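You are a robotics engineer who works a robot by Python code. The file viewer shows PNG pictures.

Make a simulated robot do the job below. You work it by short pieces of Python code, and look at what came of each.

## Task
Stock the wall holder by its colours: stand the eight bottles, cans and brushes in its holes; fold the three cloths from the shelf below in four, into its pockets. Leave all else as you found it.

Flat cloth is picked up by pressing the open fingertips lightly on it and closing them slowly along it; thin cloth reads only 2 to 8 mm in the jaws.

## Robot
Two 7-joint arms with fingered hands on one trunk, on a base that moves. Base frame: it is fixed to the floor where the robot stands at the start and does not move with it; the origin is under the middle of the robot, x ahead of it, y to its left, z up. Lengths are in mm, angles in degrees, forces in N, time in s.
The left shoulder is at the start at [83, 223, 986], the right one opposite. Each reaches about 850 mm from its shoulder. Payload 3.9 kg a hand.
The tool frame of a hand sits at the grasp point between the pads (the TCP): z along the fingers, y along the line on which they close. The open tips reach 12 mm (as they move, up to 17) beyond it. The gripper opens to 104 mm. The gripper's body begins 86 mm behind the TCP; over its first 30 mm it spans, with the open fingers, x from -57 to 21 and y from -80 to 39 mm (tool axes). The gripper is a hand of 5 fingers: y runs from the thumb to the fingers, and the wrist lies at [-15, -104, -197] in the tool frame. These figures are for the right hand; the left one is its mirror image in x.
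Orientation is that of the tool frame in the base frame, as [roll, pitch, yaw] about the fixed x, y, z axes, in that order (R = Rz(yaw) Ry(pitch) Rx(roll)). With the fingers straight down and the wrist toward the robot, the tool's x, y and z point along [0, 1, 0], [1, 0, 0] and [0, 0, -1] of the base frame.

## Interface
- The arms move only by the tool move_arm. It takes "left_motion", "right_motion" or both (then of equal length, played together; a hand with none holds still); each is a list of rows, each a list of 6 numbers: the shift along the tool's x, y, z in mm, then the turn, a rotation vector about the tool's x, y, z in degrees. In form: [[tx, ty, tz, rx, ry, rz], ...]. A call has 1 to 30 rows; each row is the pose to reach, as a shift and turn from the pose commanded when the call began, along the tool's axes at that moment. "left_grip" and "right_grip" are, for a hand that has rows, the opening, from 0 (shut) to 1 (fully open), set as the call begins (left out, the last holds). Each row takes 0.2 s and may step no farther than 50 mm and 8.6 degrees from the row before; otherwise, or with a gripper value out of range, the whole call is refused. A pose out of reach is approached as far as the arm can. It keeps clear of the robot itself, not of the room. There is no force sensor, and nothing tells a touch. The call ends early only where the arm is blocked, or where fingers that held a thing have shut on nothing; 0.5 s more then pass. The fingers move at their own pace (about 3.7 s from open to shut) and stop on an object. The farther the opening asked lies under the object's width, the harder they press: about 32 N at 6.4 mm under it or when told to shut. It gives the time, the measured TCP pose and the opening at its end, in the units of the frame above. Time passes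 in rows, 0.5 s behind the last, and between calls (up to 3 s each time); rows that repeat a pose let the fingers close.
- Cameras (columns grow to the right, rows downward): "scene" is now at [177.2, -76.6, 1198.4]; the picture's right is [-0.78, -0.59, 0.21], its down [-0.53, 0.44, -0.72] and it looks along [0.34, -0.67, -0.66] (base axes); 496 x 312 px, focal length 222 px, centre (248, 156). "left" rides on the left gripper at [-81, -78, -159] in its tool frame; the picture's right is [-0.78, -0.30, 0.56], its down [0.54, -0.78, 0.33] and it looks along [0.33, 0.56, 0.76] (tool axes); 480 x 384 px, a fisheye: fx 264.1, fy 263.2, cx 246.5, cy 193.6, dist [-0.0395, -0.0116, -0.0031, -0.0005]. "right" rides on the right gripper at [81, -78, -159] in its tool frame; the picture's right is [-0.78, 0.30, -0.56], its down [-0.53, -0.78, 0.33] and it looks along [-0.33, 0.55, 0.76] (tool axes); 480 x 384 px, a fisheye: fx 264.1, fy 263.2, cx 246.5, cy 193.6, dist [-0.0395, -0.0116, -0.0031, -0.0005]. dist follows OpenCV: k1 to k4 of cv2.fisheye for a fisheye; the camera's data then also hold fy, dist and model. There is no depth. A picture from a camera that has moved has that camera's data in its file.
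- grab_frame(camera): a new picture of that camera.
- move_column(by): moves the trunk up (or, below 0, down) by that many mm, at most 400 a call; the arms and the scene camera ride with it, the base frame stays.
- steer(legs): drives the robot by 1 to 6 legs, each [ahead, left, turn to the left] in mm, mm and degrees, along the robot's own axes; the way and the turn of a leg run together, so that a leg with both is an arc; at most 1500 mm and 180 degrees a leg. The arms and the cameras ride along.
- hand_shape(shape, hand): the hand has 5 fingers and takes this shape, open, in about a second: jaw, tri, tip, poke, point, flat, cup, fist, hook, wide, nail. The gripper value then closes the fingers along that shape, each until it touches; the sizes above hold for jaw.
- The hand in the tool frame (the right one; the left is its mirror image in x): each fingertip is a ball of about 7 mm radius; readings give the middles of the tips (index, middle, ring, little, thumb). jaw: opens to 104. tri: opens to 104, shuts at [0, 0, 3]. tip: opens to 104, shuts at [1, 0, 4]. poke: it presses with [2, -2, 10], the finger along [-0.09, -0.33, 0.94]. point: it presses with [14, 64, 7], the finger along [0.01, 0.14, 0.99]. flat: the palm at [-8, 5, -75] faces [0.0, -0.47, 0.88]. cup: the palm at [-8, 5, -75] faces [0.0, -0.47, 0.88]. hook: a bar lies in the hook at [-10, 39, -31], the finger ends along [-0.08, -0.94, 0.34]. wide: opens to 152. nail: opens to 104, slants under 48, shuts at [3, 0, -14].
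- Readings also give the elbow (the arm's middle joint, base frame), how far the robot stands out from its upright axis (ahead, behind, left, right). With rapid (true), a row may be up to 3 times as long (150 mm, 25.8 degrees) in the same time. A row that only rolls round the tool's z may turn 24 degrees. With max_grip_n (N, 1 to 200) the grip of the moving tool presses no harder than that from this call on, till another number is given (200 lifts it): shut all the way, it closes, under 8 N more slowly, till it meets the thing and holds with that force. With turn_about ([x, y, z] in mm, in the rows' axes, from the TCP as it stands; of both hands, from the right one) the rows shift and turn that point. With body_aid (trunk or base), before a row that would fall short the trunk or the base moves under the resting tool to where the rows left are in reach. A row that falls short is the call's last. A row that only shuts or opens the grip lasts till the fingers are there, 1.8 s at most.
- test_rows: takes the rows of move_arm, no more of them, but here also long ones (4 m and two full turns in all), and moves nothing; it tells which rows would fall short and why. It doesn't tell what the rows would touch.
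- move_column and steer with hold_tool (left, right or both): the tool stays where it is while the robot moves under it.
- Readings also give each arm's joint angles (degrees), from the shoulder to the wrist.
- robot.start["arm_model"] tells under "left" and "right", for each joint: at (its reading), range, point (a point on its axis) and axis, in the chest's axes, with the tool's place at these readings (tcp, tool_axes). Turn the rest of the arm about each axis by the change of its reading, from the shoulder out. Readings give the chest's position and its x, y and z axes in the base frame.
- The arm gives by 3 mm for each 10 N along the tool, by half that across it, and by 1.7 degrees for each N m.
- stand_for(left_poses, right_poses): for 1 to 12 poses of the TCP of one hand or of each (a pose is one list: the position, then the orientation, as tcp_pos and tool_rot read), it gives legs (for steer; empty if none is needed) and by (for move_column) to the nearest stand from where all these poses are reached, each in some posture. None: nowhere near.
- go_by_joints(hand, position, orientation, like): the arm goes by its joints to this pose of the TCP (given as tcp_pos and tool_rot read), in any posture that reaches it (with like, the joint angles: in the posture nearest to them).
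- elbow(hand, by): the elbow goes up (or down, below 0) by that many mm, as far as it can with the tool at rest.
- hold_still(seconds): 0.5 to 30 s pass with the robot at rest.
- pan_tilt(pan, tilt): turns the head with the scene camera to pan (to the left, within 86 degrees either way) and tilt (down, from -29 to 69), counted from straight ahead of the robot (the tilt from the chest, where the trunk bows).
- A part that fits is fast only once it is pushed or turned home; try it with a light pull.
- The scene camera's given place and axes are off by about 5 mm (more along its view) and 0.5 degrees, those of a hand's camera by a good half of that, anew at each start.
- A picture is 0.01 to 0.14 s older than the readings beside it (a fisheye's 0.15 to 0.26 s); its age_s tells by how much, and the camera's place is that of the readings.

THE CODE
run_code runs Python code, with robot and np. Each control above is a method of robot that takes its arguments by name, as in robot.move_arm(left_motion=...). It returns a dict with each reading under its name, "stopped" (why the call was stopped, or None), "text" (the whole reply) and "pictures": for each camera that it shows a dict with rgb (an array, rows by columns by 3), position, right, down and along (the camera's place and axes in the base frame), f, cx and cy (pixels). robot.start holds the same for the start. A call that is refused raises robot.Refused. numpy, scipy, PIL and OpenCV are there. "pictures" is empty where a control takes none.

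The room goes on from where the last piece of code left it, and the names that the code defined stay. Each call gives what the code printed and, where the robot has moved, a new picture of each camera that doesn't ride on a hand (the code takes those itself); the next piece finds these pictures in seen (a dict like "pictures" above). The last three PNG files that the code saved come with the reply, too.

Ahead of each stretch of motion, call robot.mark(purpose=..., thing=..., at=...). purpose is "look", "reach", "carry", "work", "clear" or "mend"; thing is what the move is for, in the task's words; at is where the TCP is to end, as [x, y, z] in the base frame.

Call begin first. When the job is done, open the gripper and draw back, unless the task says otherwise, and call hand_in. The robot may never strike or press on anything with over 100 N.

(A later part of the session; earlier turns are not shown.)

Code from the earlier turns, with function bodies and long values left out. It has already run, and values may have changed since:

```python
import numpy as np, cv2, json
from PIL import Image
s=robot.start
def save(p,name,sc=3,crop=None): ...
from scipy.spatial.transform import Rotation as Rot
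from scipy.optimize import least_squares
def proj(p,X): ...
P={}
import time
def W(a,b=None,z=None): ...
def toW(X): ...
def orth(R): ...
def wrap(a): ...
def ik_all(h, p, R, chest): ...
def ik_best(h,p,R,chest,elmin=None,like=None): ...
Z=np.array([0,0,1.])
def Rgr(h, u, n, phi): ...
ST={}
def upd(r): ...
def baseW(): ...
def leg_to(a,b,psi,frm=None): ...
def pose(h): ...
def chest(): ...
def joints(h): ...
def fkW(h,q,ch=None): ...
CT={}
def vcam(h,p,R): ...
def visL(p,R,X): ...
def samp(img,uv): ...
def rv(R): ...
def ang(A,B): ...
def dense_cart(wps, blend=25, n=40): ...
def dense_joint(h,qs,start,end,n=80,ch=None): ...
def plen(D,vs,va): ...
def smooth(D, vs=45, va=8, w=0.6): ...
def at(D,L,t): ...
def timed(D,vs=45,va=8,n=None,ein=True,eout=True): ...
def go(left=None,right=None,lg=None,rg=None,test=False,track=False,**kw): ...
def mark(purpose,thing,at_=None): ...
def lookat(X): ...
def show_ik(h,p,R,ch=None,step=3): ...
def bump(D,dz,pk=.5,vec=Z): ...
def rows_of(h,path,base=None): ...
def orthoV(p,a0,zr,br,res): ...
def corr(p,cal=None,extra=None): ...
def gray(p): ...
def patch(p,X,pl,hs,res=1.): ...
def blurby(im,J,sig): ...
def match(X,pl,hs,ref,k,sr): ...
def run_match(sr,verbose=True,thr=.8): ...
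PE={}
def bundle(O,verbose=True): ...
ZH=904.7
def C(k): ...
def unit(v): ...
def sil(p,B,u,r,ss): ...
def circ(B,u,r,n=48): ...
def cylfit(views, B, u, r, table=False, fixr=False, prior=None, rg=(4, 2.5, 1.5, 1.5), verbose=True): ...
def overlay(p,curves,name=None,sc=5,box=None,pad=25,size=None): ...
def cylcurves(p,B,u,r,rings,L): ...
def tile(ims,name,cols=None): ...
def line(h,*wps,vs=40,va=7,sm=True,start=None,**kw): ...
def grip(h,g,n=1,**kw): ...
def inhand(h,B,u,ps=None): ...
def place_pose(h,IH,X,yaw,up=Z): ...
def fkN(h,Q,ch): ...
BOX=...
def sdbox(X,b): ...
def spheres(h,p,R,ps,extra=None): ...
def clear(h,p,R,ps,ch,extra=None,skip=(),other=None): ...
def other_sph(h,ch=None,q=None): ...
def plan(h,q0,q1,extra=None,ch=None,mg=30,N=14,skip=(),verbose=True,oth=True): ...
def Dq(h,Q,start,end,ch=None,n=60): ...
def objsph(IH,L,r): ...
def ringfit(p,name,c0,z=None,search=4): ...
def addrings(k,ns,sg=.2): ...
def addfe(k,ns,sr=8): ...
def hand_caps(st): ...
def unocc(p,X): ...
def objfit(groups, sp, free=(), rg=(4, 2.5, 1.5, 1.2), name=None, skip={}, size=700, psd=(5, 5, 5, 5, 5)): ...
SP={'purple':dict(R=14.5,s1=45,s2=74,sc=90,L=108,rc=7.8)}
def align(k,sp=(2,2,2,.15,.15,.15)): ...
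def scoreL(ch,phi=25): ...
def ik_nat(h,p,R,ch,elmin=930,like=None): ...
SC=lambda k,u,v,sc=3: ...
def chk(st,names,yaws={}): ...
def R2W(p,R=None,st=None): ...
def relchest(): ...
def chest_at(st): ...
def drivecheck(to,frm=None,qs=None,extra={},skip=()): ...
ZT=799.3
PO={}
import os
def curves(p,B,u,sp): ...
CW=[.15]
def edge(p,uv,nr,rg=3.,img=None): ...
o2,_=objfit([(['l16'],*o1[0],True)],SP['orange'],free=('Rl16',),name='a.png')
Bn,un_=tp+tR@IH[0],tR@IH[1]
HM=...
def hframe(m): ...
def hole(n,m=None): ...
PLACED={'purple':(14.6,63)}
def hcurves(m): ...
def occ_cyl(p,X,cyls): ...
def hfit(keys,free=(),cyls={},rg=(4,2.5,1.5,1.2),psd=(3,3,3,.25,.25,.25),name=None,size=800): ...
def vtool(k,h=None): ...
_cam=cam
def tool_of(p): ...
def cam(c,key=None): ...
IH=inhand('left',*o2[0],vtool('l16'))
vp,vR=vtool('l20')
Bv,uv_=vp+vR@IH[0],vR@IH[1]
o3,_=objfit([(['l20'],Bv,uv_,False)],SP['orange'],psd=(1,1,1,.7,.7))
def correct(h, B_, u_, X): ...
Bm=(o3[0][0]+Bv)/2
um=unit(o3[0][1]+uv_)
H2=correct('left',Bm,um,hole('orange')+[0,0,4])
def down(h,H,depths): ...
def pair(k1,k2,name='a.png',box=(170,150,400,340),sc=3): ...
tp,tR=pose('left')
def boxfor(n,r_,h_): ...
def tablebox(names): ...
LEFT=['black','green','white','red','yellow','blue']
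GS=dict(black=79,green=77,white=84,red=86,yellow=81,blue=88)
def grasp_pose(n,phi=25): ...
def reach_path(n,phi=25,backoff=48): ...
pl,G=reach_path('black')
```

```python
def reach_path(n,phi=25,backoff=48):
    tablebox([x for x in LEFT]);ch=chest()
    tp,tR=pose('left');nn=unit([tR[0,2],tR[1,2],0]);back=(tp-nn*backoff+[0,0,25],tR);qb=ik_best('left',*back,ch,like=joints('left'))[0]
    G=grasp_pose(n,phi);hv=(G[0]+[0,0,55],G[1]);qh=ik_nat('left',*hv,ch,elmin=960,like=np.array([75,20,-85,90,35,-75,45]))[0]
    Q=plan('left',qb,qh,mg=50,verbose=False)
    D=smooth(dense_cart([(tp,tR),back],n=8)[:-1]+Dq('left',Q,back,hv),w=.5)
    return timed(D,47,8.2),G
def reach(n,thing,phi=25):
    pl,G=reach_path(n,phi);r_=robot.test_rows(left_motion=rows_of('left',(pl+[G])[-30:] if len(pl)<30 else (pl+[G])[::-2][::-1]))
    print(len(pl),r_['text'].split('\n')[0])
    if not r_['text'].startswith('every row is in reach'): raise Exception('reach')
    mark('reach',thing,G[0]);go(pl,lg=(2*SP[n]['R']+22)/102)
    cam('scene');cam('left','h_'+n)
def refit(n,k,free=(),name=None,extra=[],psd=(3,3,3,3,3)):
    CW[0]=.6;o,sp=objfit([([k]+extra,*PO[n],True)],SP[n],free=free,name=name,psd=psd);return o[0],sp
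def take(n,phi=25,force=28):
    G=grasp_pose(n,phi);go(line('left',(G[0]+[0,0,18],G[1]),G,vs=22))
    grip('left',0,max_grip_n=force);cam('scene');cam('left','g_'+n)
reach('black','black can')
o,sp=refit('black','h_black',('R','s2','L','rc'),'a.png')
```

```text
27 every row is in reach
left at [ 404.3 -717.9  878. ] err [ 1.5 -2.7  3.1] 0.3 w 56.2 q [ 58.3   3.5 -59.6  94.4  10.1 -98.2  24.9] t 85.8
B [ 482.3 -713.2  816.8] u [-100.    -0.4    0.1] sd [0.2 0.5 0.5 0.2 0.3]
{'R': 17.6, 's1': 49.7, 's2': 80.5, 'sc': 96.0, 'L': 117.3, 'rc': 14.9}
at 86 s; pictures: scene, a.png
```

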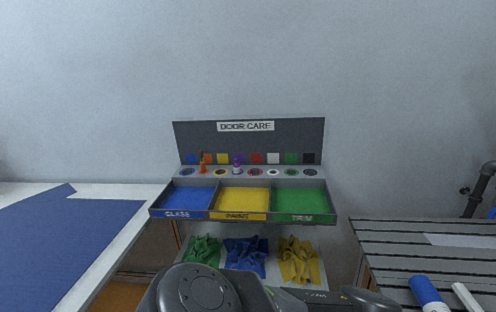

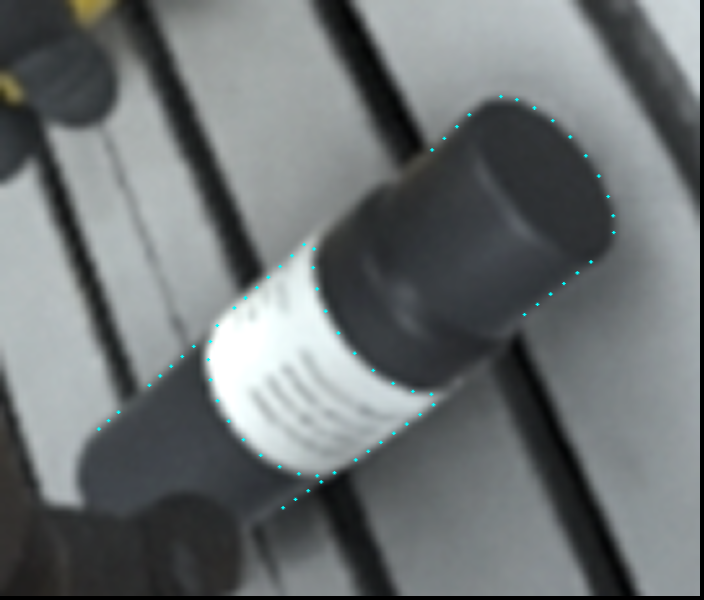

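```python
PO['black']=o;SP['black']=sp;GS['black']=76.5
take('black')
def held(n,name='a.png',free=()):
    o,sp=refit(n,'g_'+n,free,name);print('before',PO[n][0],PO[n][1]*100)
    return inhand('left',*o,vtool('g_'+n)),sp
def carry(n,thing,IH,yaw,hov=14,like=[35,40,40,70,-35,-55,115],off=np.zeros(3)):
    LEFT[:]=[x for x in LEFT if x!=n];tablebox(LEFT);ch=chest();Gp=pose('left');L=SP[n]['L']+(38 if 'brush' in SP[n] else 0)
    H1=place_pose('left',IH,hole(n)+[0,0,hov]+off,yaw);lift=(Gp[0]+[0,0,55],Gp[1]);pre=(H1[0]+[-12,0,22],H1[1])
    ql=ik_best('left',*lift,ch,like=joints('left'))[0];qh=ik_nat('left',*pre,ch,elmin=915,like=np.array(like))[0]
    Q=plan('left',ql,qh,objsph(IH,L,SP[n]['R']),mg=42)
    D=smooth(dense_cart([Gp,lift],n=8)[:-1]+Dq('left',Q,lift,pre)+dense_cart([pre,H1],n=5)[1:],w=.5);pl=timed(D,47,8.2)
    al=pl+[(H1[0]-[0,0,58],H1[1])];r_=robot.test_rows(left_motion=rows_of('left',al if len(al)<=30 else al[::-2][::-1]));print(len(pl),r_['text'].split('\n')[0])
    if not r_['text'].startswith('every row is in reach'): raise Exception('reach')
    mark('carry',thing,H1[0]-[0,0,56]);go(pl);print('elbow',toW(ST['left_elbow']),np.array(ST['left_fingertips'])[[0,1,4]].tolist())
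    cam('scene');cam('scene','ps_'+n);cam('left','p_'+n)
def measure(n,IH,k=None,ks=None,name='b.png',skip={}):
    k=k or 'p_'+n;ks=ks or 'ps_'+n;L=SP[n]['L']+(38 if 'brush' in SP[n] else 0);r_=SP[n]['R']
    PE.setdefault(k,PE['l20'].copy());vp,vR=vtool(k);cy=[(vp+vR@IH[0],vR@IH[1],r_,L)]
    hfit([k],cyls={k:cy},name='h.png',size=600);vp,vR=vtool(k);Bv,uv_=vp+vR@IH[0],vR@IH[1];X=hole(n)
    print('as gripped: off',Bv-X,'tilt',uv_*100)
    CW[0]=.6;o,_=objfit([([k],Bv,uv_,False)],SP[n],psd=(1.5,1.5,1.5,2,2),name='t.png',size=600,skip=skip);print('fit: off',o[0][0]-X,'tilt',o[0][1]*100)
    ps=fkW('left',joints('left'))[2];PE[ks]=PE['s19'].copy()
    hfit([ks],cyls={ks:cy+[(ps[3],unit(ps[5]-ps[3]),58,330),(ps[1],unit(ps[3]-ps[1]),65,330)]})
    im=overlay(C(ks),cylcurves(C(ks),*o[0],r_,[(0,0)],SP[n]['s2'])+[circ(X,Z,HM['r'+n],30)],size=500,pad=14)
    tile([np.array(Image.open('h.png')),np.array(Image.open('t.png')),im],name);os.remove('h.png');os.remove('t.png')
    return (Bv,uv_),o[0]
IH,_=held('black');print(IH[0],IH[1]*100)
carry('black','black can',IH,-25)
mv,mf=measure('black',IH);pair('g_black','p_black','c.png')
```

```text
left at [ 405.8 -713.8  820.4] err [ 1.3 -0.3  0.4] 0.4 w 56.2 q [ 53.1   5.1 -62.9  92.3   6.1 -91.7  26.6] t 87.4
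left w 25.2 [[-8.3, 20.3, 4.5], [10.4, 19.5, 4.1], [-0.8, -23.3, 3.0]] t 89.3
B [ 481.  -709.7  817.1] u [-100.    -1.6    0.1] sd [0.3 0.3 0.3 0.6 0.3]
{'R': 17.6, 's1': 49.7, 's2': 80.5, 'sc': 96.0, 'L': 117.3, 'rc': 14.9}
before [ 482.3 -713.2  816.8] [-100.    -0.4    0.1]
[67.8 -3.6 35.6] [-90.3   1.6 -43. ]
cost 28
   [ 404. -714.  876.] [ 57.   3. -59.  95.   9. -99.  24.] 55
   [ 561. -700.  920.] [ 52.  15. -45. 102.  -3. -98.  38.] 50
   [ 714. -660.  967.] [ 48.  24. -30. 103. -14. -93.  55.] 81
   [ 858. -592. 1010.] [ 45.  29. -14.  97. -23. -87.  73.] 106
   [ 986. -499. 1036.] [ 45.  31.   2.  86. -31. -79.  94.] 65
   [1093. -387. 1016.] [ 48.  33.  19.  70. -38. -68. 116.] 26
24 every row is in reach
left at [1107.2 -384.5  988.9] err [ 1.7  1.8 -6.4] 0.4 w 23.9 q [ 44.7  41.1   6.5  65.  -28.3 -68.8 127.2] t 95.2
elbow [ 672.6 -222.4  957. ] [[-6.6, 19.8, 4.0], [10.4, 19.5, 4.1], [0.4, -23.3, 2.9]]
p_black shift [2.1 2.3 0.2] rot [-13. -14. -11.] n 288
as gripped: off [2.6 4.6 8.1] tilt [  0.6   0.5 100. ]
B [1110.5 -387.   912.3] u [ -1.4   2.4 100. ] sd [0.5 0.3 0.3 1.6 0.7]
{'R': 17.6, 's1': 49.7, 's2': 80.5, 'sc': 96.0, 'L': 117.3, 'rc': 14.9}
fit: off [3.4 2.7 7.6] tilt [ -1.4   2.4 100. ]
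ps_black shift [-0.6 -0.6 -2.6] rot [15.  8. -8.] n 400
at 95 s; pictures: scene, a.png, b.png, c.png
```

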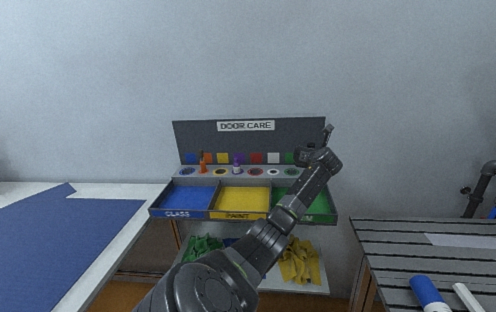

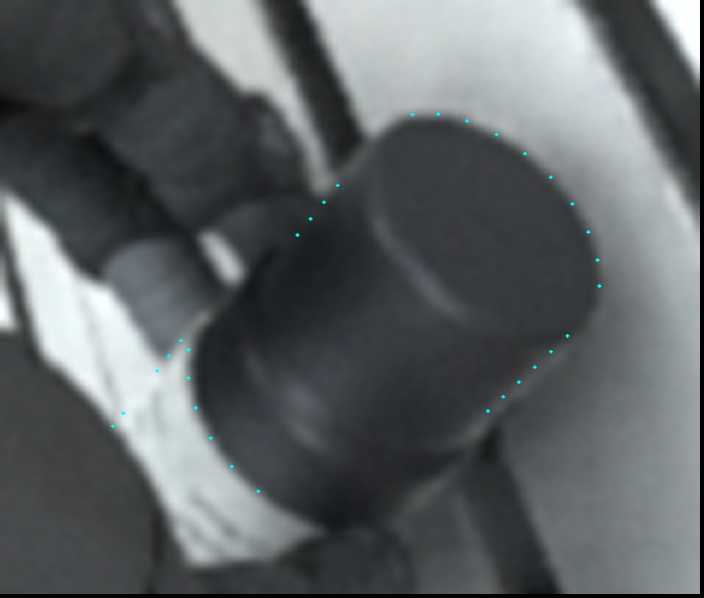

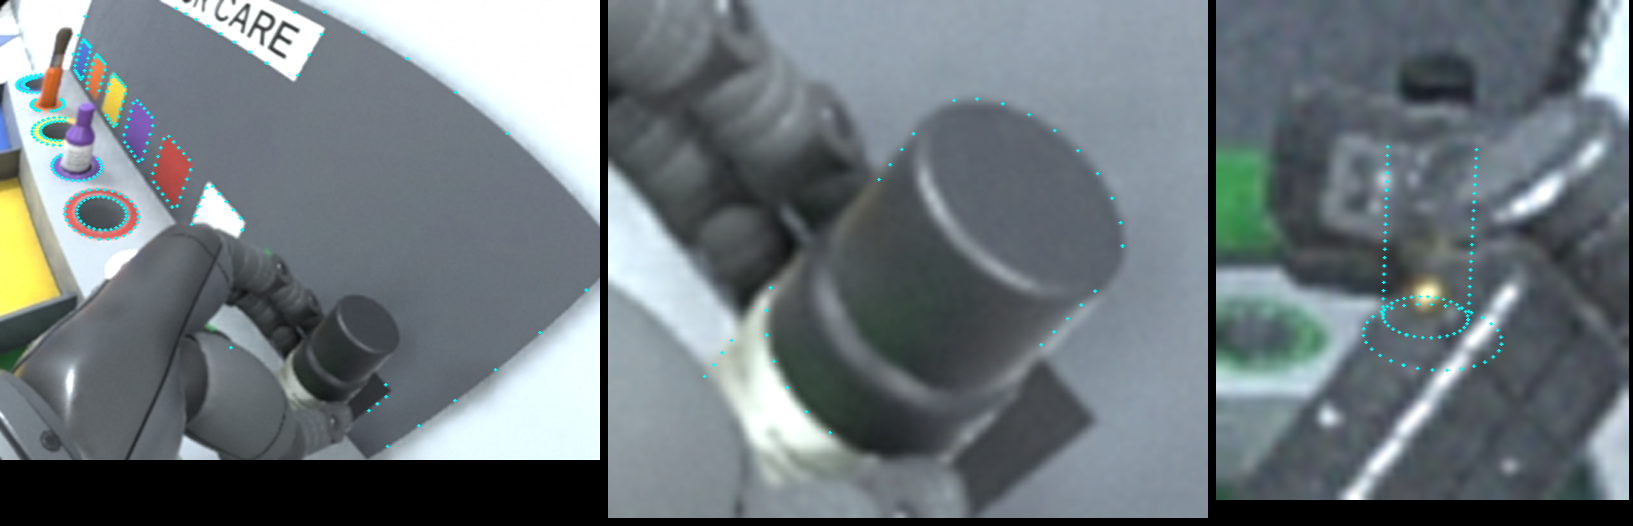

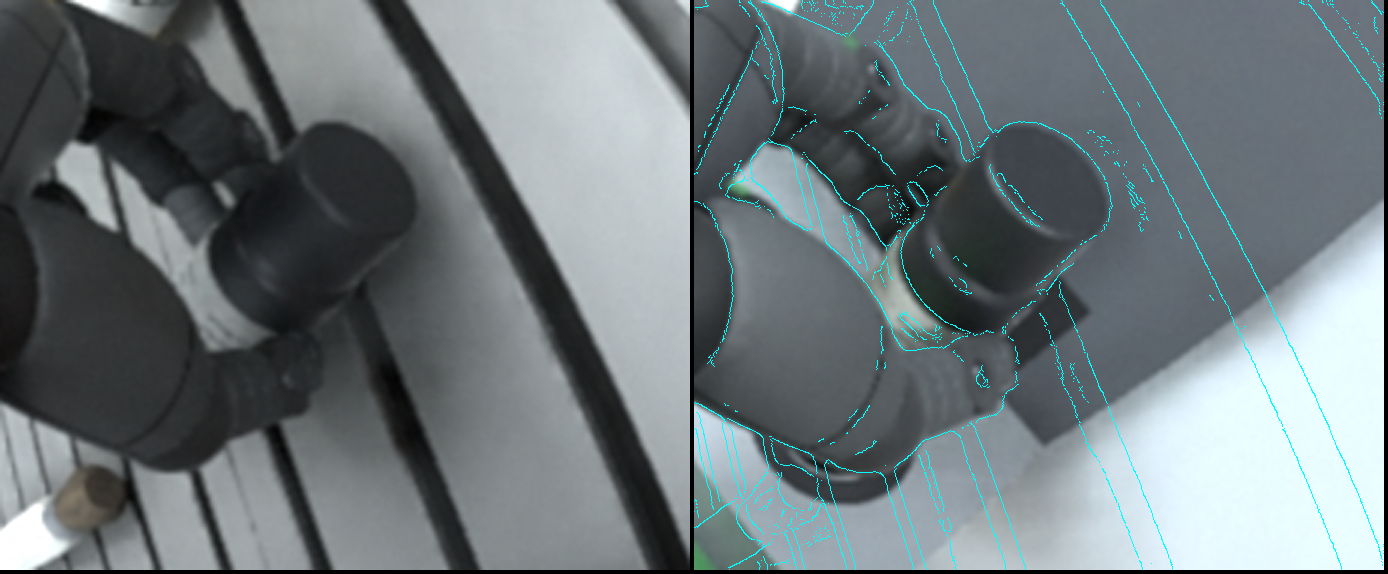

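```python
def curves_b(p,B,u,sp):
    o=toW(p['position']);v=o-B;ho=v@u;v=unit(v-u*ho);t=np.cross(u,v);out=[]
    def arc(s_,r_,lo,hi,n):
        a=np.radians(np.linspace(lo,hi,n));return B+s_*u+r_*(np.outer(np.cos(a),v)+np.outer(np.sin(a),t))
    R=sp['R']
    out+=list(sil(p,B,u,R,np.linspace(3,sp['s1']-3,12)))+list(sil(p,B,u,R+.3,np.linspace(sp['s1']+3,sp['s2']-2,12)))
    out+=list(sil(p,B,u,sp['rc'],np.linspace(sp['sc']+2,sp['L']-3,10)))
    out+=[arc(sp['s1'],R+.3,-60,60,12),arc(sp['s2'],R+.3,-70,70,24)]
    out.append(arc(0,R,-60,60,10) if p['_top0'] else arc(0,R,115,245,10))
    out.append(arc(sp['L'],sp['rc']-.3,100,260,24) if p['_topL'] else arc(sp['L'],sp['rc'],-65,65,24))
    return out
def unocc(p,X):
    if 'st' not in p: return np.ones(len(X),bool)
    if '_caps' not in p:
        c=hand_caps(p['st']);own={'left':1,'right':2}.get(p['cam'],-1);p['_caps']=c[c[:,4]!=own]
    c=p['_caps'];o=toW(p['position']);d=X-o;L=np.linalg.norm(d,axis=1);d=d/L[:,None];v=c[:,:3]-o;t=d@v.T
    dist=np.sqrt(np.maximum((v*v).sum(1)-t*t,0))
    uv=proj(p,W(X));h,w=p['rgb'].shape[:2];ok=(uv[:,0]>4)&(uv[:,0]<w-5)&(uv[:,1]>4)&(uv[:,1]<h-5)
    if p['cam']!='scene': ok&=np.hypot(uv[:,0]-p['cx'],uv[:,1]-p['cy'])<262
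    return ok&~((dist<c[:,3]+MG[0])&(t>0)&(t<L[:,None]+MG[1])).any(1)
MG=[-1.5,0]
n='black'
o,sp=objfit([(['h_black'],*PO[n],True)],SP[n],free=('R','s2','L','rc'));SP[n]=sp;PO[n]=o[0]
og,_=objfit([(['g_black'],o[0][0]+[0,3,0],o[0][1],True)],sp,name='a.png',psd=(3,3,3,3,3))
IH=inhand('left',*og[0],vtool('g_black'));print(IH[0],IH[1]*100)
vp,vR=vtool('p_black');Bv,uv_=vp+vR@IH[0],vR@IH[1];print(Bv-hole(n),uv_*100)
op,_=objfit([(['p_black'],Bv,uv_,False)],sp,name='b.png',psd=(2,2,2,.3,3))
I2=inhand('left',*op[0],vtool('p_black'));print(I2[0],I2[1]*100,op[0][0]-hole(n))
```

```text
B [ 482.3 -713.2  816.8] u [-100.    -0.2    0.2] sd [0.2 0.5 0.5 0.2 0.3]
{'R': 17.6, 's1': 49.7, 's2': 80.5, 'sc': 96.0, 'L': 117.6, 'rc': 14.9}
B [ 480.4 -705.2  817.2] u [-99.8  -5.5   0.2] sd [0.2 0.2 0.2 0.5 0.3]
{'R': 17.6, 's1': 49.7, 's2': 80.5, 'sc': 96.0, 'L': 117.6, 'rc': 14.9}
[67.4 -8.1 35.2] [-90.1   5.6 -43. ]
[0.6 0.6 8.6] [ 2.2  4.1 99.9]
B [1106.9 -387.7  912.5] u [ 2.2  3.  99.9] sd [0.2 0.1 0.2 0.3 0.4]
{'R': 17.6, 's1': 49.7, 's2': 80.5, 'sc': 96.0, 'L': 117.6, 'rc': 14.9}
[68.7 -7.2 34.4] [-90.3   4.5 -42.7] [-0.2  2.   7.8]
at 95 s; pictures: a.png, b.png
```

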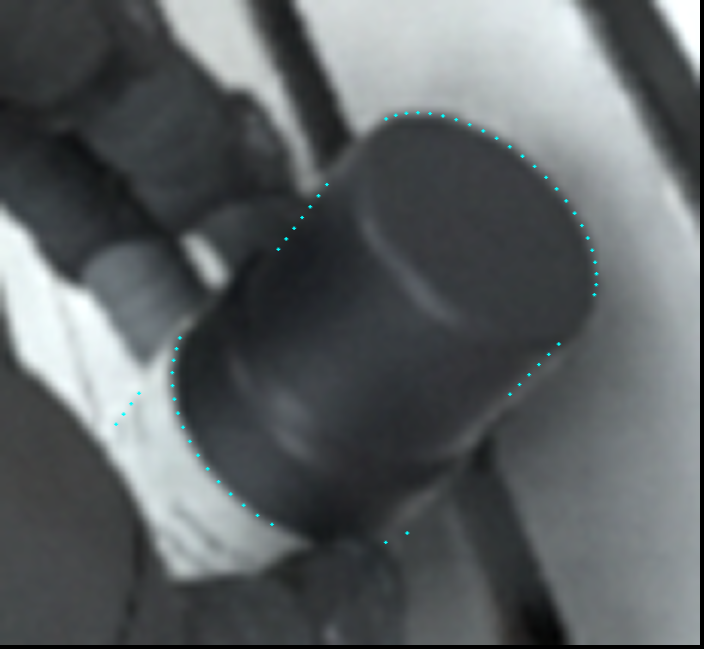

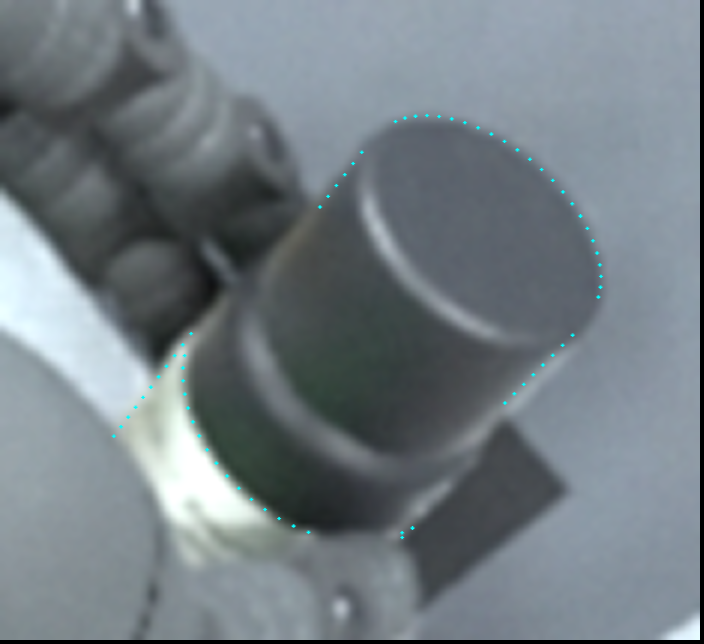

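```python
for sk in[(2,3),(2,3,4,5),(7,)]:
    og2,_=objfit([(['g_black'],*og[0],True)],sp,psd=(3,3,3,5,5),skip={'g_black':sk})
def los(h,q,X,ch=None):
    p,R,ps=fkN(h,np.array([q]),ch or chest());Xs,rad=spheres(h,p,R,ps);Xs=Xs[0];ps=ps[0]
    f=np.linspace(0,1,10)[:,None];Xs=np.vstack([Xs[3:10],ps[3]+f*(ps[5]-ps[3]),ps[1]+f*(ps[3]-ps[1])]);rad=np.r_[rad[3:10]-4,np.linspace(50,40,10),np.full(10,55)]
    o=toW(C('s19')['position']);d=unit(X-o);v=Xs-o;t=v@d;return (np.sqrt((v*v).sum(1)-t*t)-rad).min()
print('now',los('left',joints('left'),hole('black')+[0,0,20]))
for n,yws in(('black',(-25,-35,-45,-55)),('green',(-25,-45,-55)),('white',(-25,-45,-55)),('red',(5,-3,-10)),('yellow',(5,-3,-10)),('blue',(-5,-25,-40))):
    for yw in yws:
        H=place_pose('left',IH,hole(n)+[0,0,12],yw);r_=ik_all('left',*H,chest())
        if r_ is None: print(n,yw,None);continue
        Q,el,mg=r_;k=(mg>12)&(Q[:,5]<0)&(el[:,2]<1080)&(Q[:,1]<90)
        print(n,yw,[(int(e[1]),int(e[2]),int(los('left',q,hole(n)+[0,0,22]))) for q,e in list(zip(Q[k],el[k]))[::4]])
```

```text
B [ 480.5 -705.8  817.3] u [-99.9  -4.9   0.2] sd [0.5 0.2 0.2 1.2 0.3]
{'R': 17.6, 's1': 49.7, 's2': 80.5, 'sc': 96.0, 'L': 117.6, 'rc': 14.9}
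B [ 480.4 -706.   817.3] u [-99.9  -4.6   0.2] sd [0.5 0.2 0.2 1.3 0.3]
{'R': 17.6, 's1': 49.7, 's2': 80.5, 'sc': 96.0, 'L': 117.6, 'rc': 14.9}
B [ 480.9 -705.5  816.8] u [-99.8  -5.6   0. ] sd [0.4 0.4 0.3 0.6 0.3]
{'R': 17.6, 's1': 49.7, 's2': 80.5, 'sc': 96.0, 'L': 117.6, 'rc': 14.9}
now -13.05288607689235
black -25 [(-423, 1069, -8), (-399, 1009, -8), (-356, 964, -8), (-301, 941, -8), (-243, 944, -8), (-193, 972, -15), (-159, 1021, -28)]
black -35 [(-418, 1067, -31), (-392, 1003, -31), (-345, 954, -31), (-284, 929, -32), (-220, 933, -32), (-164, 964, -32), (-127, 1017, -32)]
black -45 [(-407, 1066, -29), (-380, 1000, -22), (-330, 951, -15), (-266, 926, -14), (-199, 929, -14), (-141, 961, -14), (-101, 1016, -14)]
black -55 [(-389, 1065, -15), (-362, 1001, 2), (-313, 953, 17), (-249, 929, 20), (-182, 932, 20), (-123, 964, 20), (-83, 1018, 20)]
green -25 [(-412, 1064, -19), (-384, 996, -19), (-333, 945, -19), (-266, 919, -19), (-196, 922, -22), (-135, 956, -30), (-94, 1012, -38)]
green -45 [(-386, 1062, -24), (-357, 992, -9), (-302, 939, 0), (-231, 912, 3), (-156, 917, 3), (-90, 952, 3), (-45, 1011, 3)]
green -55 [(-363, 1063, -12), (-335, 995, 10), (-282, 944, 29), (-213, 919, 31), (-140, 923, 31), (-76, 957, 31), (-31, 1014, 31)]
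white -25 [(-391, 1061, -34), (-361, 988, -34), (-304, 934, -34), (-231, 906, -34), (-153, 911, -34), (-85, 947, -34), (-38, 1008, -34)]
white -45 [(-353, 1060, -20), (-324, 988, 0), (-268, 934, 16), (-194, 908, 22), (-116, 913, 22), (-47, 949, 22), (0, 1010, 22)]
white -55 [(-325, 1062, -11), (-298, 994, 17), (-245, 943, 33), (-176, 917, 33), (-102, 922, 33), (-37, 957, 33), (8, 1014, 33)]
red 5 [(-377, 1066, 0), (-351, 1005, 0), (-304, 958, 0), (-242, 934, 0), (-177, 938, 0), (-120, 969, 0), (-80, 1020, -14)]
red -3 [(-379, 1063, -4), (-351, 996, -4), (-299, 945, -4), (-231, 920, -4), (-159, 924, -4), (-96, 957, -5), (-52, 1014, -21)]
red -10 [(-377, 1061, -10), (-347, 991, -10), (-292, 937, -10), (-220, 911, -10), (-144, 915, -11), (-77, 951, -17), (-31, 1010, -24)]
yellow 5 [(-309, 1063, -2), (-284, 998, -2), (-234, 950, -3), (-168, 926, -3), (-98, 931, -3), (-35, 963, -10), (7, 1018, -25)]
yellow -3 [(-305, 1079, -12), (-286, 1009, -13), (-240, 953, -13), (-174, 921, -13), (-101, 918, -17), (-32, 946, -25), (19, 999, -32), (45, 1067, -31)]
yellow -10 [(-295, 1079, -30), (-276, 1007, -30), (-229, 950, -30), (-163, 917, -30), (-89, 914, -30), (-19, 942, -30), (33, 997, -30)]
blue -5 [(-178, 1066, -29), (-160, 1011, -36), (-122, 970, -36), (-71, 950, -30), (-15, 954, -23), (34, 982, -22), (70, 1030, -21)]
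blue -25 [(-116, 1070, -19), (-102, 1022, 1), (-71, 986, 19), (-30, 969, 34), (14, 973, 34), (55, 997, 34), (85, 1038, 34)]
blue -40 [(-41, 1079, 5), (-33, 1051, 27), (-16, 1029, 42), (6, 1019, 42), (32, 1021, 42), (55, 1036, 42)]
at 95 s; pictures: none, as the robot has not moved
```

```python
def enter(n,B_,u_,k0=None,depth=7):
    H2=correct('left',B_,u_,hole(n)+[0,0,3]);tp,tR=pose('left');print('move',H2[0]-tp,'turn %.1f'%ang(tR,H2[1]))
    first=line('left',(H2[0]+[0,0,2],H2[1]),vs=7,va=2,eout=False)
    go(first+down('left',H2,np.linspace(1,3+depth,4)));print(np.array(ST['left_fingertips'])[[0,1,4]].tolist())
    cam('scene');cam('left','e_'+n);pair(k0 or 'p_'+n,'e_'+n)
Bm=(op[0][0]+Bv)/2;um=unit(op[0][1]+uv_)
enter('black',Bm,um)
```

```text
move [-1.8 -4.  -5.1] turn 2.4
left at [1105.  -389.1  974.5] err [-0.  -1.6  0. ] 0.5 w 23.9 q [ 43.4  40.3   5.6  64.2 -30.9 -67.5 129.5] t 97.0
[[-6.6, 19.8, 4.0], [10.4, 19.5, 4.1], [0.4, -23.3, 2.9]]
at 97 s; pictures: scene, a.png
```

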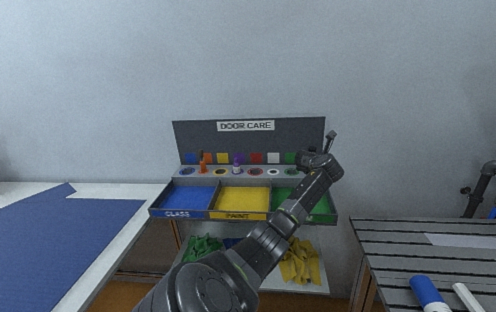

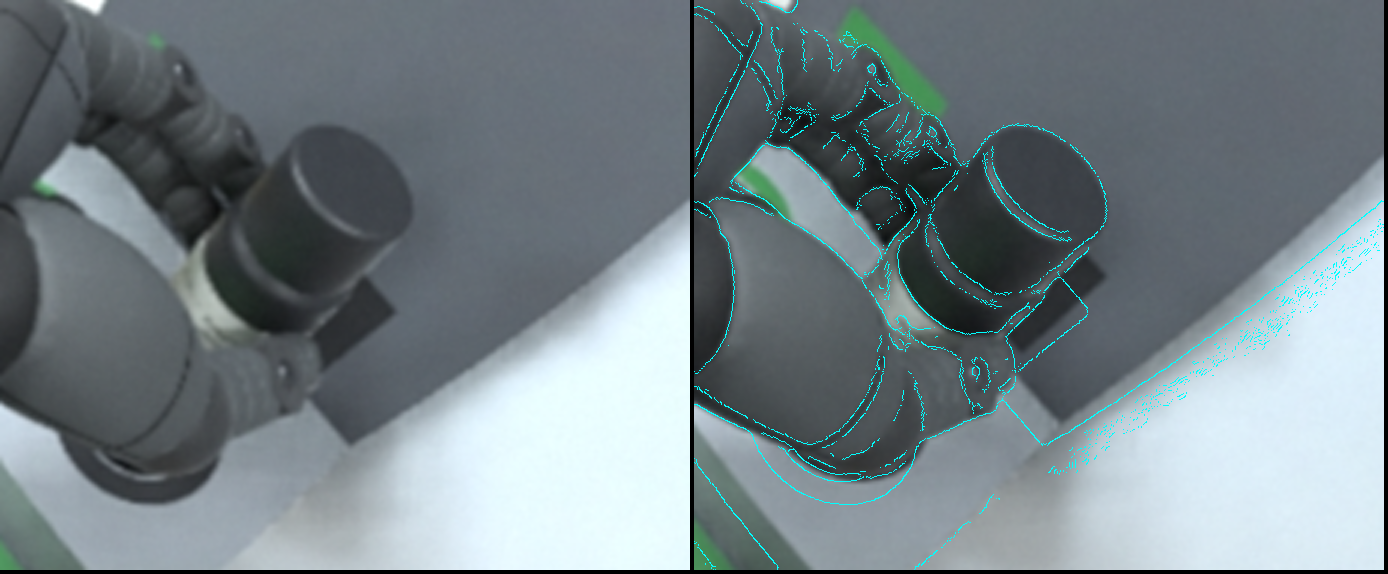

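```python
def seat(n,thing,IH,bottom=861.5,zmin=938.5):
    vp,vR=vtool('e_'+n) if 'e_'+n in PE else pose('left');tp,tR=pose('left');zb=(tp+tR@IH[0])[2];z=max(zmin,tp[2]-(zb-bottom));print('tcp z',z,'bottom',zb-(tp[2]-z))
    go(line('left',[tp[0],tp[1],z],vs=12));cam('left','d_'+n)
    mark('clear',thing);grip('left',(2*SP[n]['R']+16)/102);cam('left','o_'+n)
    boxfor(n,SP[n]['R'],SP[n]['L']+(38 if 'brush' in SP[n] else 0)-45)
seat('black','black can',IH);pair('d_black','o_black','b.png')
reach('green','green bottle')
o,sp=refit('green','h_green',('R','s1','s2','L','rc'),'a.png',extra=['s14'])
```

```text
tcp z 938.5 bottom 862.265093962068
left at [1104.1 -388.4  938.9] err [-0.6 -0.1  0.4] 0.1 w 23.9 q [ 40.9  39.    6.   61.7 -33.1 -64.4 133.8] t 98.5
left w 52.0 [[-8.5, 32.9, 4.1], [8.5, 32.4, 4.7], [0.0, -34.7, 3.2]] t 100.2
24 every row is in reach
left at [ 600.8 -860.2  876. ] err [ 2.1 -2.7 -1.2] 0.3 w 62.1 q [ 75.3  -1.8 -46.9  36.5  18.9 -61.1  -0.5] t 106.2
B [ 675.3 -855.3  820.1] u [-100.     0.8    0.2] sd [0.1 0.3 0.5 0.2 0.3]
{'R': 20.1, 's1': 52.5, 's2': 85.7, 'sc': 106.0, 'L': 128.2, 'rc': 10.9}
at 106 s; pictures: scene, b.png, a.png
```

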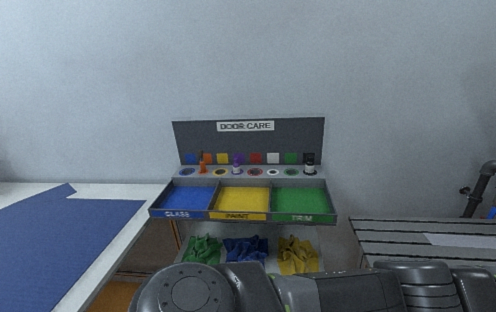

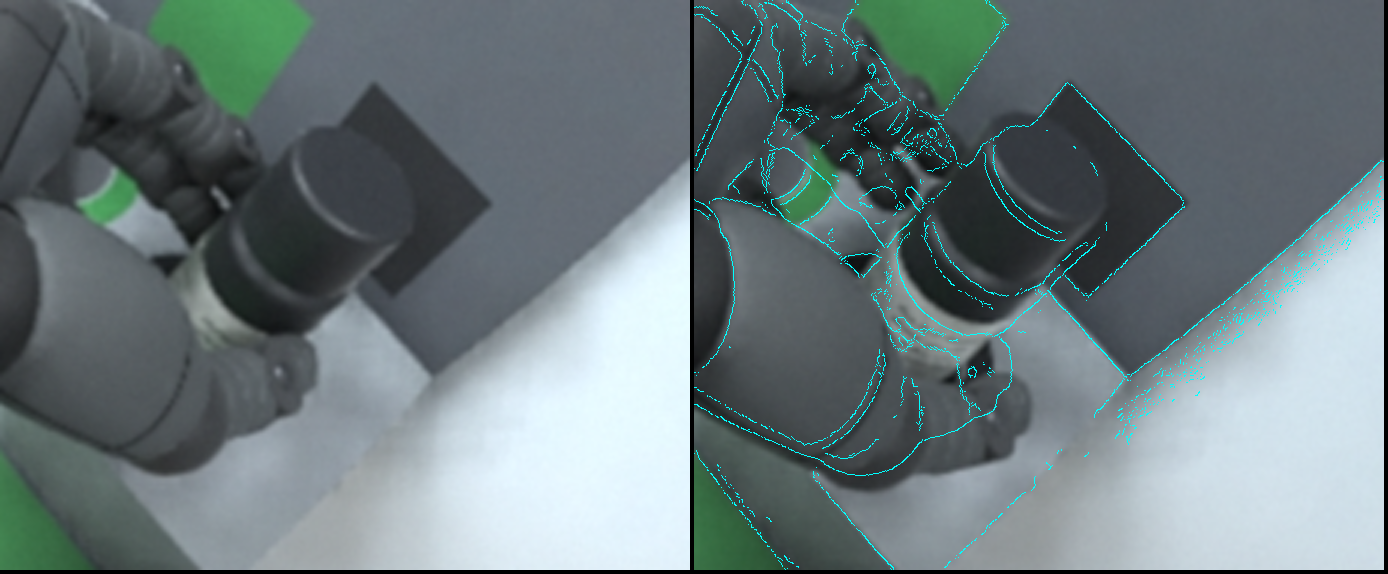

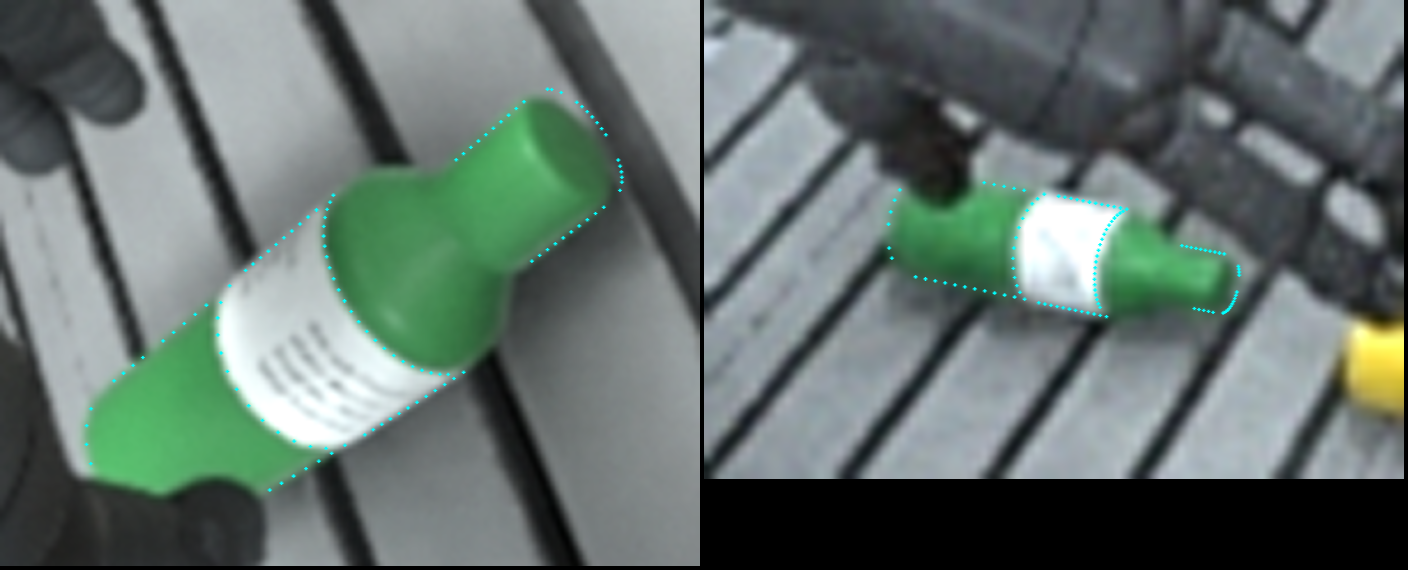

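```python
PO['green']=o;SP['green']=sp;SP['green']['L']=125.3;SP['green']['sc']=104;GS['green']=75
PO['green'],SP['green']=refit('green','h_green',('R','s2','L','rc'))
def take(n,phi=25,force=28):
    G=grasp_pose(n,phi);G=(G[0]+G[1][:,1]*1.5,G[1]);go(line('left',(G[0]+[0,0,18],G[1]),G,vs=22))
    cam('scene');cam('left','b_'+n)
    grip('left',0,max_grip_n=force);cam('scene');cam('left','g_'+n)
def held(n,name='a.png'):
    CW[0]=.6;fr=('s2','L','rc') if 'brush' in SP[n] else ('R','s2','L','rc')
    ob,sp=objfit([(['b_'+n],*PO[n],True)],SP[n],free=fr,psd=(2,2,.3,.15,.15),name='t.png',size=520);i1=np.array(Image.open('t.png'))
    best=None
    tp,tR=pose('left');B0=ob[0][0]-tR[:,1]*2.5
    og,_=objfit([(['g_'+n],B0,ob[0][1],True)],sp,psd=(3,3,2,5,5),name='t.png',size=520,rg=(5,4,3,2,1.5,1.2));tile([i1,np.array(Image.open('t.png'))],name);os.remove('t.png')
    SP[n]=sp;IH=inhand('left',*og[0],vtool('g_'+n));print('in hand',IH[0],IH[1]*100);return IH
take('green');IH=held('green')
```

```text
B [ 676.1 -855.6  819.5] u [-100.     0.7    0.1] sd [0.2 0.5 0.5 0.2 0.3]
{'R': 20.1, 's1': 52.5, 's2': 85.8, 'sc': 104.0, 'L': 126.1, 'rc': 11.0}
left at [ 601.3 -856.1  822.5] err [ 1.5  0.4 -0. ] 0.2 w 62.1 q [ 70.7  -1.4 -47.4  35.1  18.2 -54.4  -1.9] t 107.5
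left w 29.1 [[-8.7, 21.8, 3.3], [10.2, 22.7, 3.8], [-1.5, -26.1, 3.0]] t 109.6
B [ 676.1 -853.3  818.6] u [-100.     0.7    0.1] sd [0.3 0.4 0.3 0.1 0.1]
{'R': 19.4, 's1': 52.5, 's2': 90.3, 'sc': 104.0, 'L': 129.6, 'rc': 10.7}
B [ 675.6 -851.7  821.2] u [-100.     1.1    0.8] sd [0.2 0.2 0.2 0.3 0.3]
{'R': 19.4, 's1': 52.5, 's2': 90.3, 'sc': 104.0, 'L': 129.6, 'rc': 10.7}
in hand [68.2 -4.5 33. ] [-90.3  -0.7 -43. ]
at 110 s; pictures: scene, a.png
```

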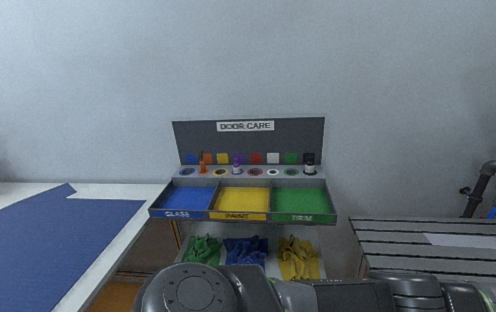

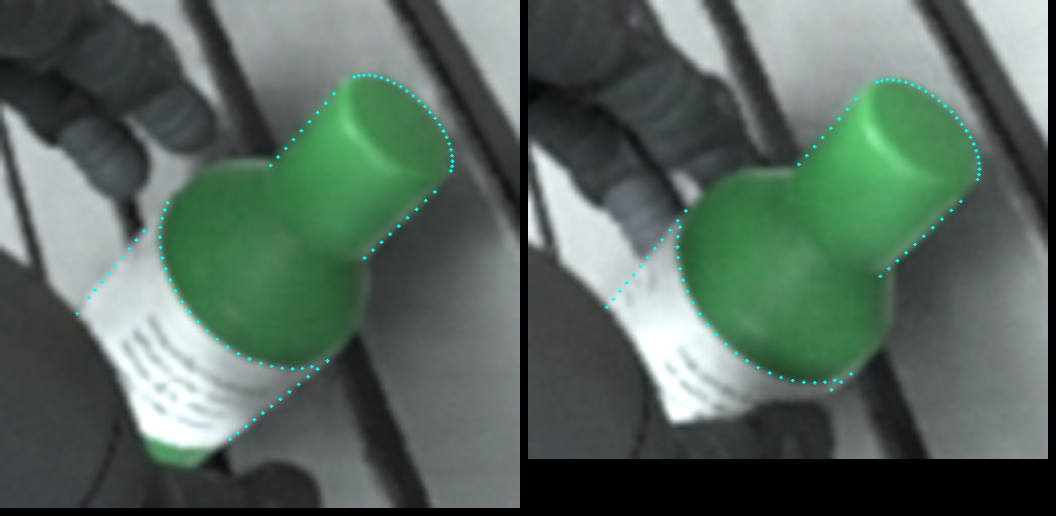

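```python
_go=go
def go(*a,**k):
    r=_go(*a,**k);MOVED[0]=not k.get('test');return r
MOVED=[False]
_cam2=cam
def cam(c,key=None):
    if key is None: return None
    if MOVED[0]: time.sleep(.45);MOVED[0]=False
    return _cam2(c,key)
SP['green']=dict(R=20.1,s1=52.5,s2=85.8,sc=104,L=126.1,rc=11.0)
PE['b_green']=np.r_[P['b_green']['_R'].T@[0,0,3.5],0,0,0]
IH=held('green')
```

```text
B [ 676.1 -855.1  819.2] u [-100.     0.7    0.1] sd [0.3 0.4 0.3 0.1 0.1]
{'R': 19.9, 's1': 52.5, 's2': 87.2, 'sc': 104.0, 'L': 127.5, 'rc': 11.0}
B [ 675.5 -852.8  819.4] u [-100.     0.5    0.1] sd [0.2 0.2 0.2 0.4 0.3]
{'R': 19.9, 's1': 52.5, 's2': 87.2, 'sc': 104.0, 'L': 127.5, 'rc': 11.0}
in hand [67.3 -3.5 34.6] [-90.6  -0.  -42.3]
at 110 s; pictures: a.png
```

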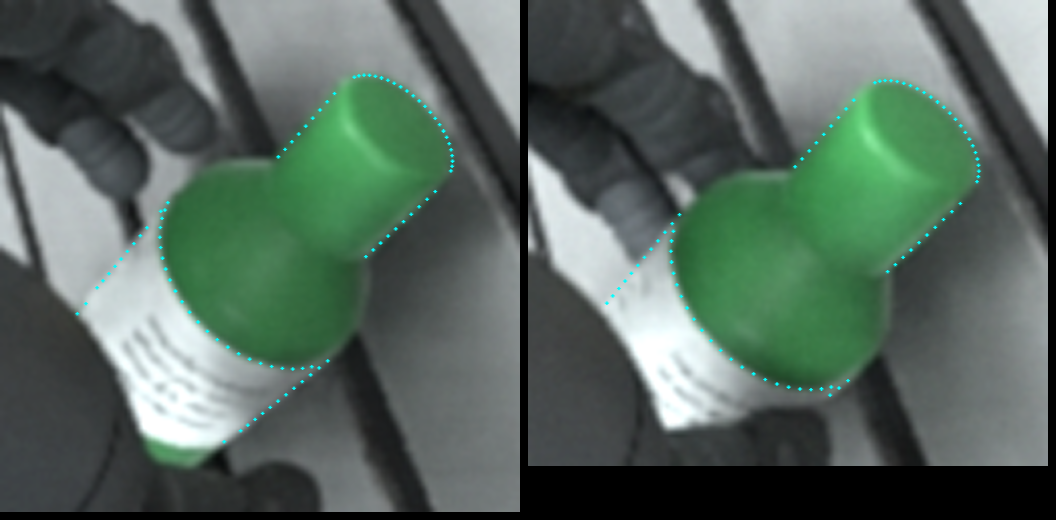

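```python
VOFF=np.array([-1.8,-2.0,0])
carry('green','green bottle',IH,-25,hov=17,off=VOFF)
mv,mf=measure('green',IH);pair('g_green','p_green','c.png')
```

```text
cost 32
   [ 600. -856.  878.] [ 74.  -1. -44.  40.  18. -62.  -3.] 55
   [ 722. -771.  915.] [ 62.  14. -30.  66.   5. -74.  18.] 77
   [ 830. -655.  956.] [ 51.  24. -15.  86.  -6. -80.  39.] 106
   [ 924. -522.  997.] [ 41.  32.   1.  96. -15. -84.  61.] 44
   [1007. -391. 1030.] [ 35.  38.  15.  95. -23. -82.  84.] 54
   [1092. -312. 1018.] [ 36.  39.  25.  80. -27. -70. 113.] 27
24 every row is in reach
left at [1107.4 -312.6  995.4] err [ 2.8 -1.1 -1.9] 0.3 w 26.8 q [ 34.1  43.5  19.3  74.5 -23.6 -68.1 120.8] t 115.6
elbow [ 665.4 -179.2  939. ] [[-8.8, 20.8, 3.5], [7.2, 20.9, 4.7], [0.8, -27.4, 2.6]]
p_green shift [ 1.6  2.3 -0.4] rot [ -1. -10.  -9.] n 277
as gripped: off [ 2.1  0.2 15.2] tilt [  0.2   0.3 100. ]
B [1112.1 -312.3  920. ] u [-3.8 -2.2 99.9] sd [0.3 0.1 0.3 1.3 0.3]
{'R': 19.9, 's1': 52.5, 's2': 87.2, 'sc': 104.0, 'L': 127.5, 'rc': 11.0}
fit: off [ 4.5  1.6 15.3] tilt [-3.8 -2.2 99.9]
ps_green shift [-0.4 -1.2 -1.8] rot [ 9.  5. -6.] n 322
at 116 s; pictures: scene, b.png, c.png
```

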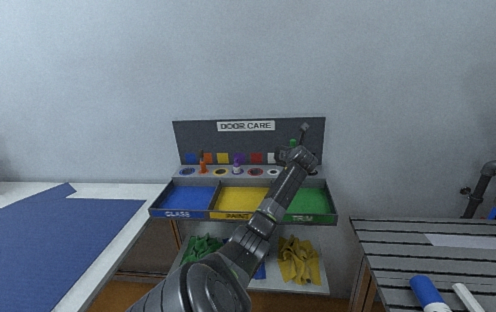

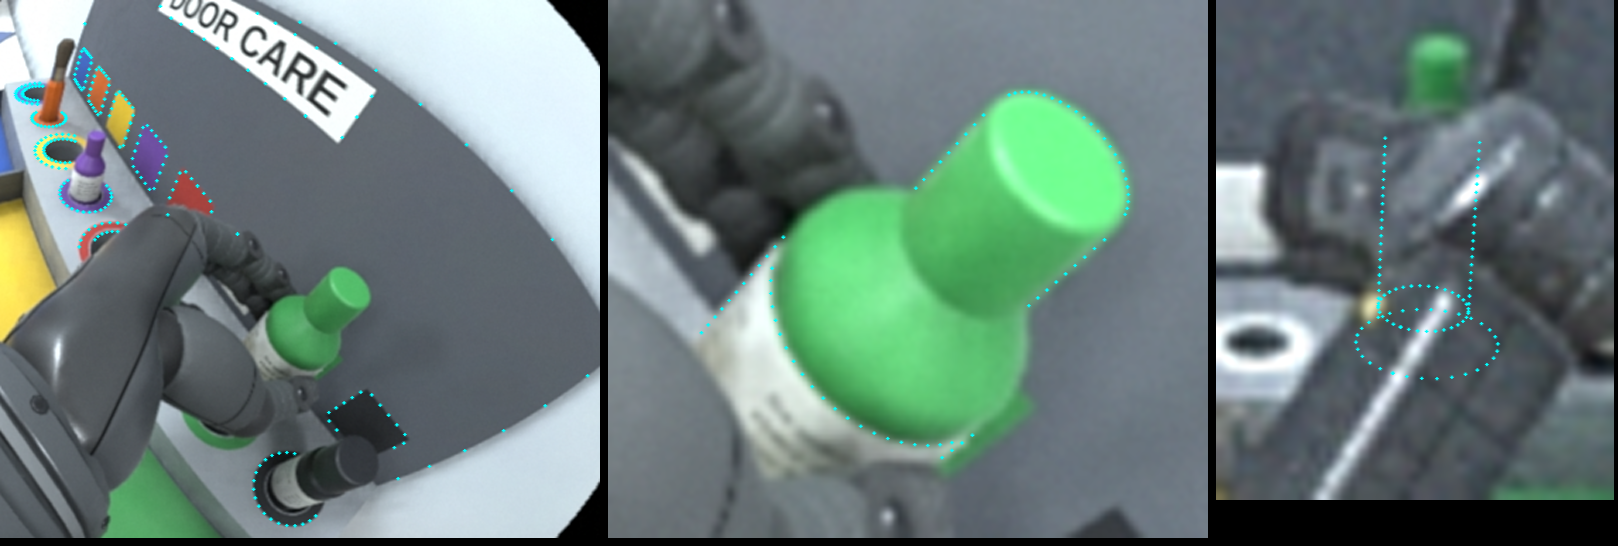

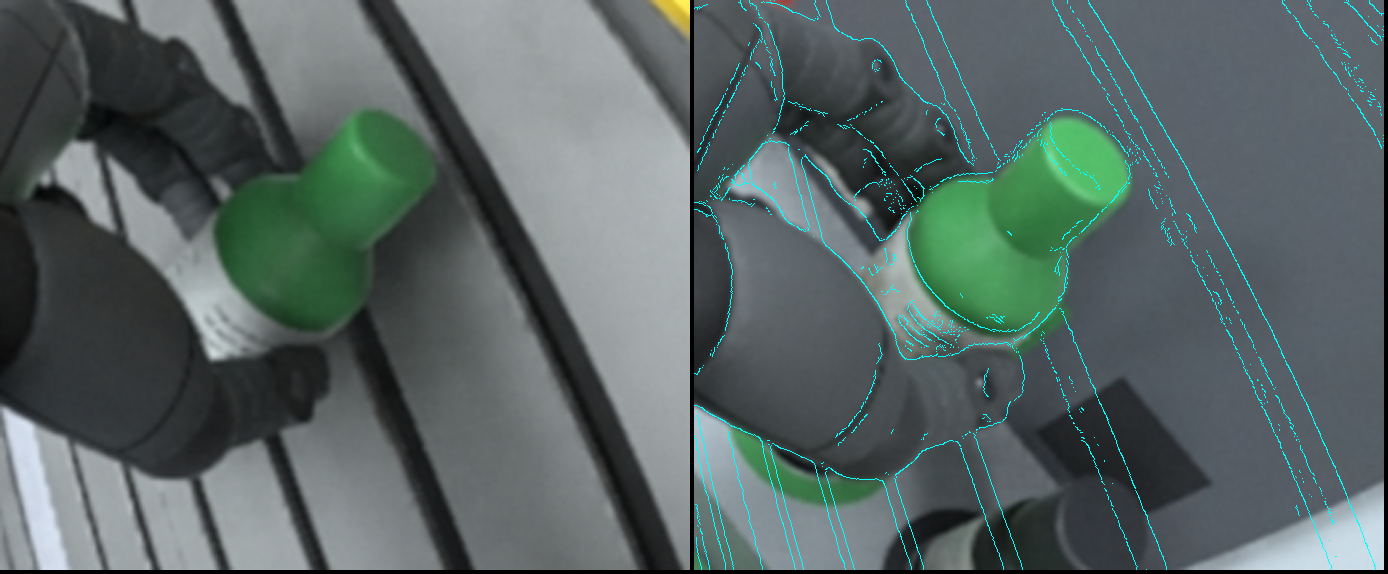

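```python
def slipfit(n,k,IH,skip=(),name=None,pr=(.5,1.5,.5,5,5),verbose=True,free_r=False):
    sp=SP[n];vp,vR=vtool(k);B0=vp+vR@IH[0];u0=vR@IH[1];ey=unit(vR[:,1]-u0*(vR[:,1]@u0));en=unit(vR[:,2]-u0*(vR[:,2]@u0)-ey*(vR[:,2]@ey));sg=-(IH[0]@IH[1])+1
    p=C(k);p['key']=k;ho=(toW(p['position'])-B0)@u0;p['_top0']=ho>0;p['_topL']=ho>sp['L'];img=p['rgb'].astype(float)
    def un(x):
        uu=unit(u0+x[3]*en/100+x[4]*ey/100);return B0+sg*u0+x[0]*en+x[1]*ey+x[2]*u0-sg*uu,uu
    x=np.zeros(5)
    for g in(5,3.5,2.5,1.5,1.2):
        m=[]
        for ci,c in enumerate(curves(p,*un(x),sp)):
            uv=proj(p,W(c));tg=np.gradient(uv,axis=0);tg/=np.linalg.norm(tg,axis=1,keepdims=True)+1e-9;nr=np.stack([-tg[:,1],tg[:,0]],1)
            d,w=edge(p,uv,nr,g,img);m.append((uv+d[:,None]*nr,nr,np.clip((w-1.5)/8,0,1)*unocc(p,c)*(np.abs(d)<g-.2)*(ci not in skip),np.full(len(c),ci)))
        mm,nr,w,ci=[np.concatenate(z) for z in zip(*m)]
        res=lambda x:((proj(p,W(np.vstack(curves(p,*un(x),sp))))-mm)*nr).sum(1)
        def f(x):
            r=res(x)*w/.6;return np.r_[np.sign(r)*np.sqrt(2*np.log1p(r*r/2)),x/np.array(pr)]
        so=least_squares(f,x);x=so.x
    B_,u_=un(x);r=res(x)
    if verbose:print('slip n,y,u,pitch,yaw',x,'sd',np.sqrt(np.diag(np.linalg.inv(so.jac.T@so.jac))),'off',B_-hole(n),'tilt',u_*100,{int(c):(int((w[ci==c]>0).sum()),round(float(np.median(r[(ci==c)&(w>0)])),2)) for c in set(ci[w>0])})
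    if name: overlay(p,[np.vstack(curves(p,B_,u_,sp))[w>0]],name,size=800,pad=12)
    return B_,u_
slipfit('green','g_green',IH)
for sk in[(2,3),(7,),(4,5)]: slipfit('green','p_green',IH,sk)
Bm,um=slipfit('green','p_green',IH,name='a.png')
```

```text
slip n,y,u,pitch,yaw [ 0.   0.   0.1 -0.3 -0.2] sd [0.3 0.3 0.3 1.5 1.2] off [-432.1 -539.1  -85.6] tilt [-100.     0.7    0.4] {2: (3, -0.57), 3: (12, 0.16), 4: (10, 0.04), 5: (9, -0.04), 7: (22, 0.02), 9: (24, 0.05)}
slip n,y,u,pitch,yaw [-0.1 -0.5  0.2 -4.1 -5. ] sd [0.3 0.3 0.4 1.5 1.2] off [ 6.3  1.9 15.6] tilt [-5.7 -2.5 99.8] {1: (1, 0.41), 4: (9, -0.21), 5: (9, 0.14), 7: (22, -0.01), 9: (24, 0.02)}
slip n,y,u,pitch,yaw [-0.4 -0.8  0.2 -3.3 -4.4] sd [0.4 0.3 0.4 1.6 1.1] off [ 5.1  1.6 15.6] tilt [-4.7 -2.3 99.9] {1: (1, 0.7), 2: (4, -0.51), 3: (12, 0.09), 4: (9, -0.2), 5: (9, 0.14), 9: (24, 0.0)}
slip n,y,u,pitch,yaw [-0.2 -0.6 -0.  -2.9 -4.1] sd [0.3 0.2 0.4 1.7 1.2] off [ 5.   1.6 15.3] tilt [-4.2 -2.2 99.9] {1: (1, 0.67), 2: (4, -0.62), 3: (12, 0.08), 7: (21, -0.02), 9: (24, 0.06)}
slip n,y,u,pitch,yaw [-0.2 -0.6  0.2 -3.7 -4.9] sd [0.3 0.2 0.4 1.5 1. ] off [ 5.9  1.9 15.5] tilt [-5.2 -2.5 99.8] {2: (5, -0.66), 3: (12, 0.08), 4: (9, -0.2), 5: (9, 0.16), 7: (21, 0.02), 9: (24, 0.03)}
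at 116 s; pictures: a.png
```

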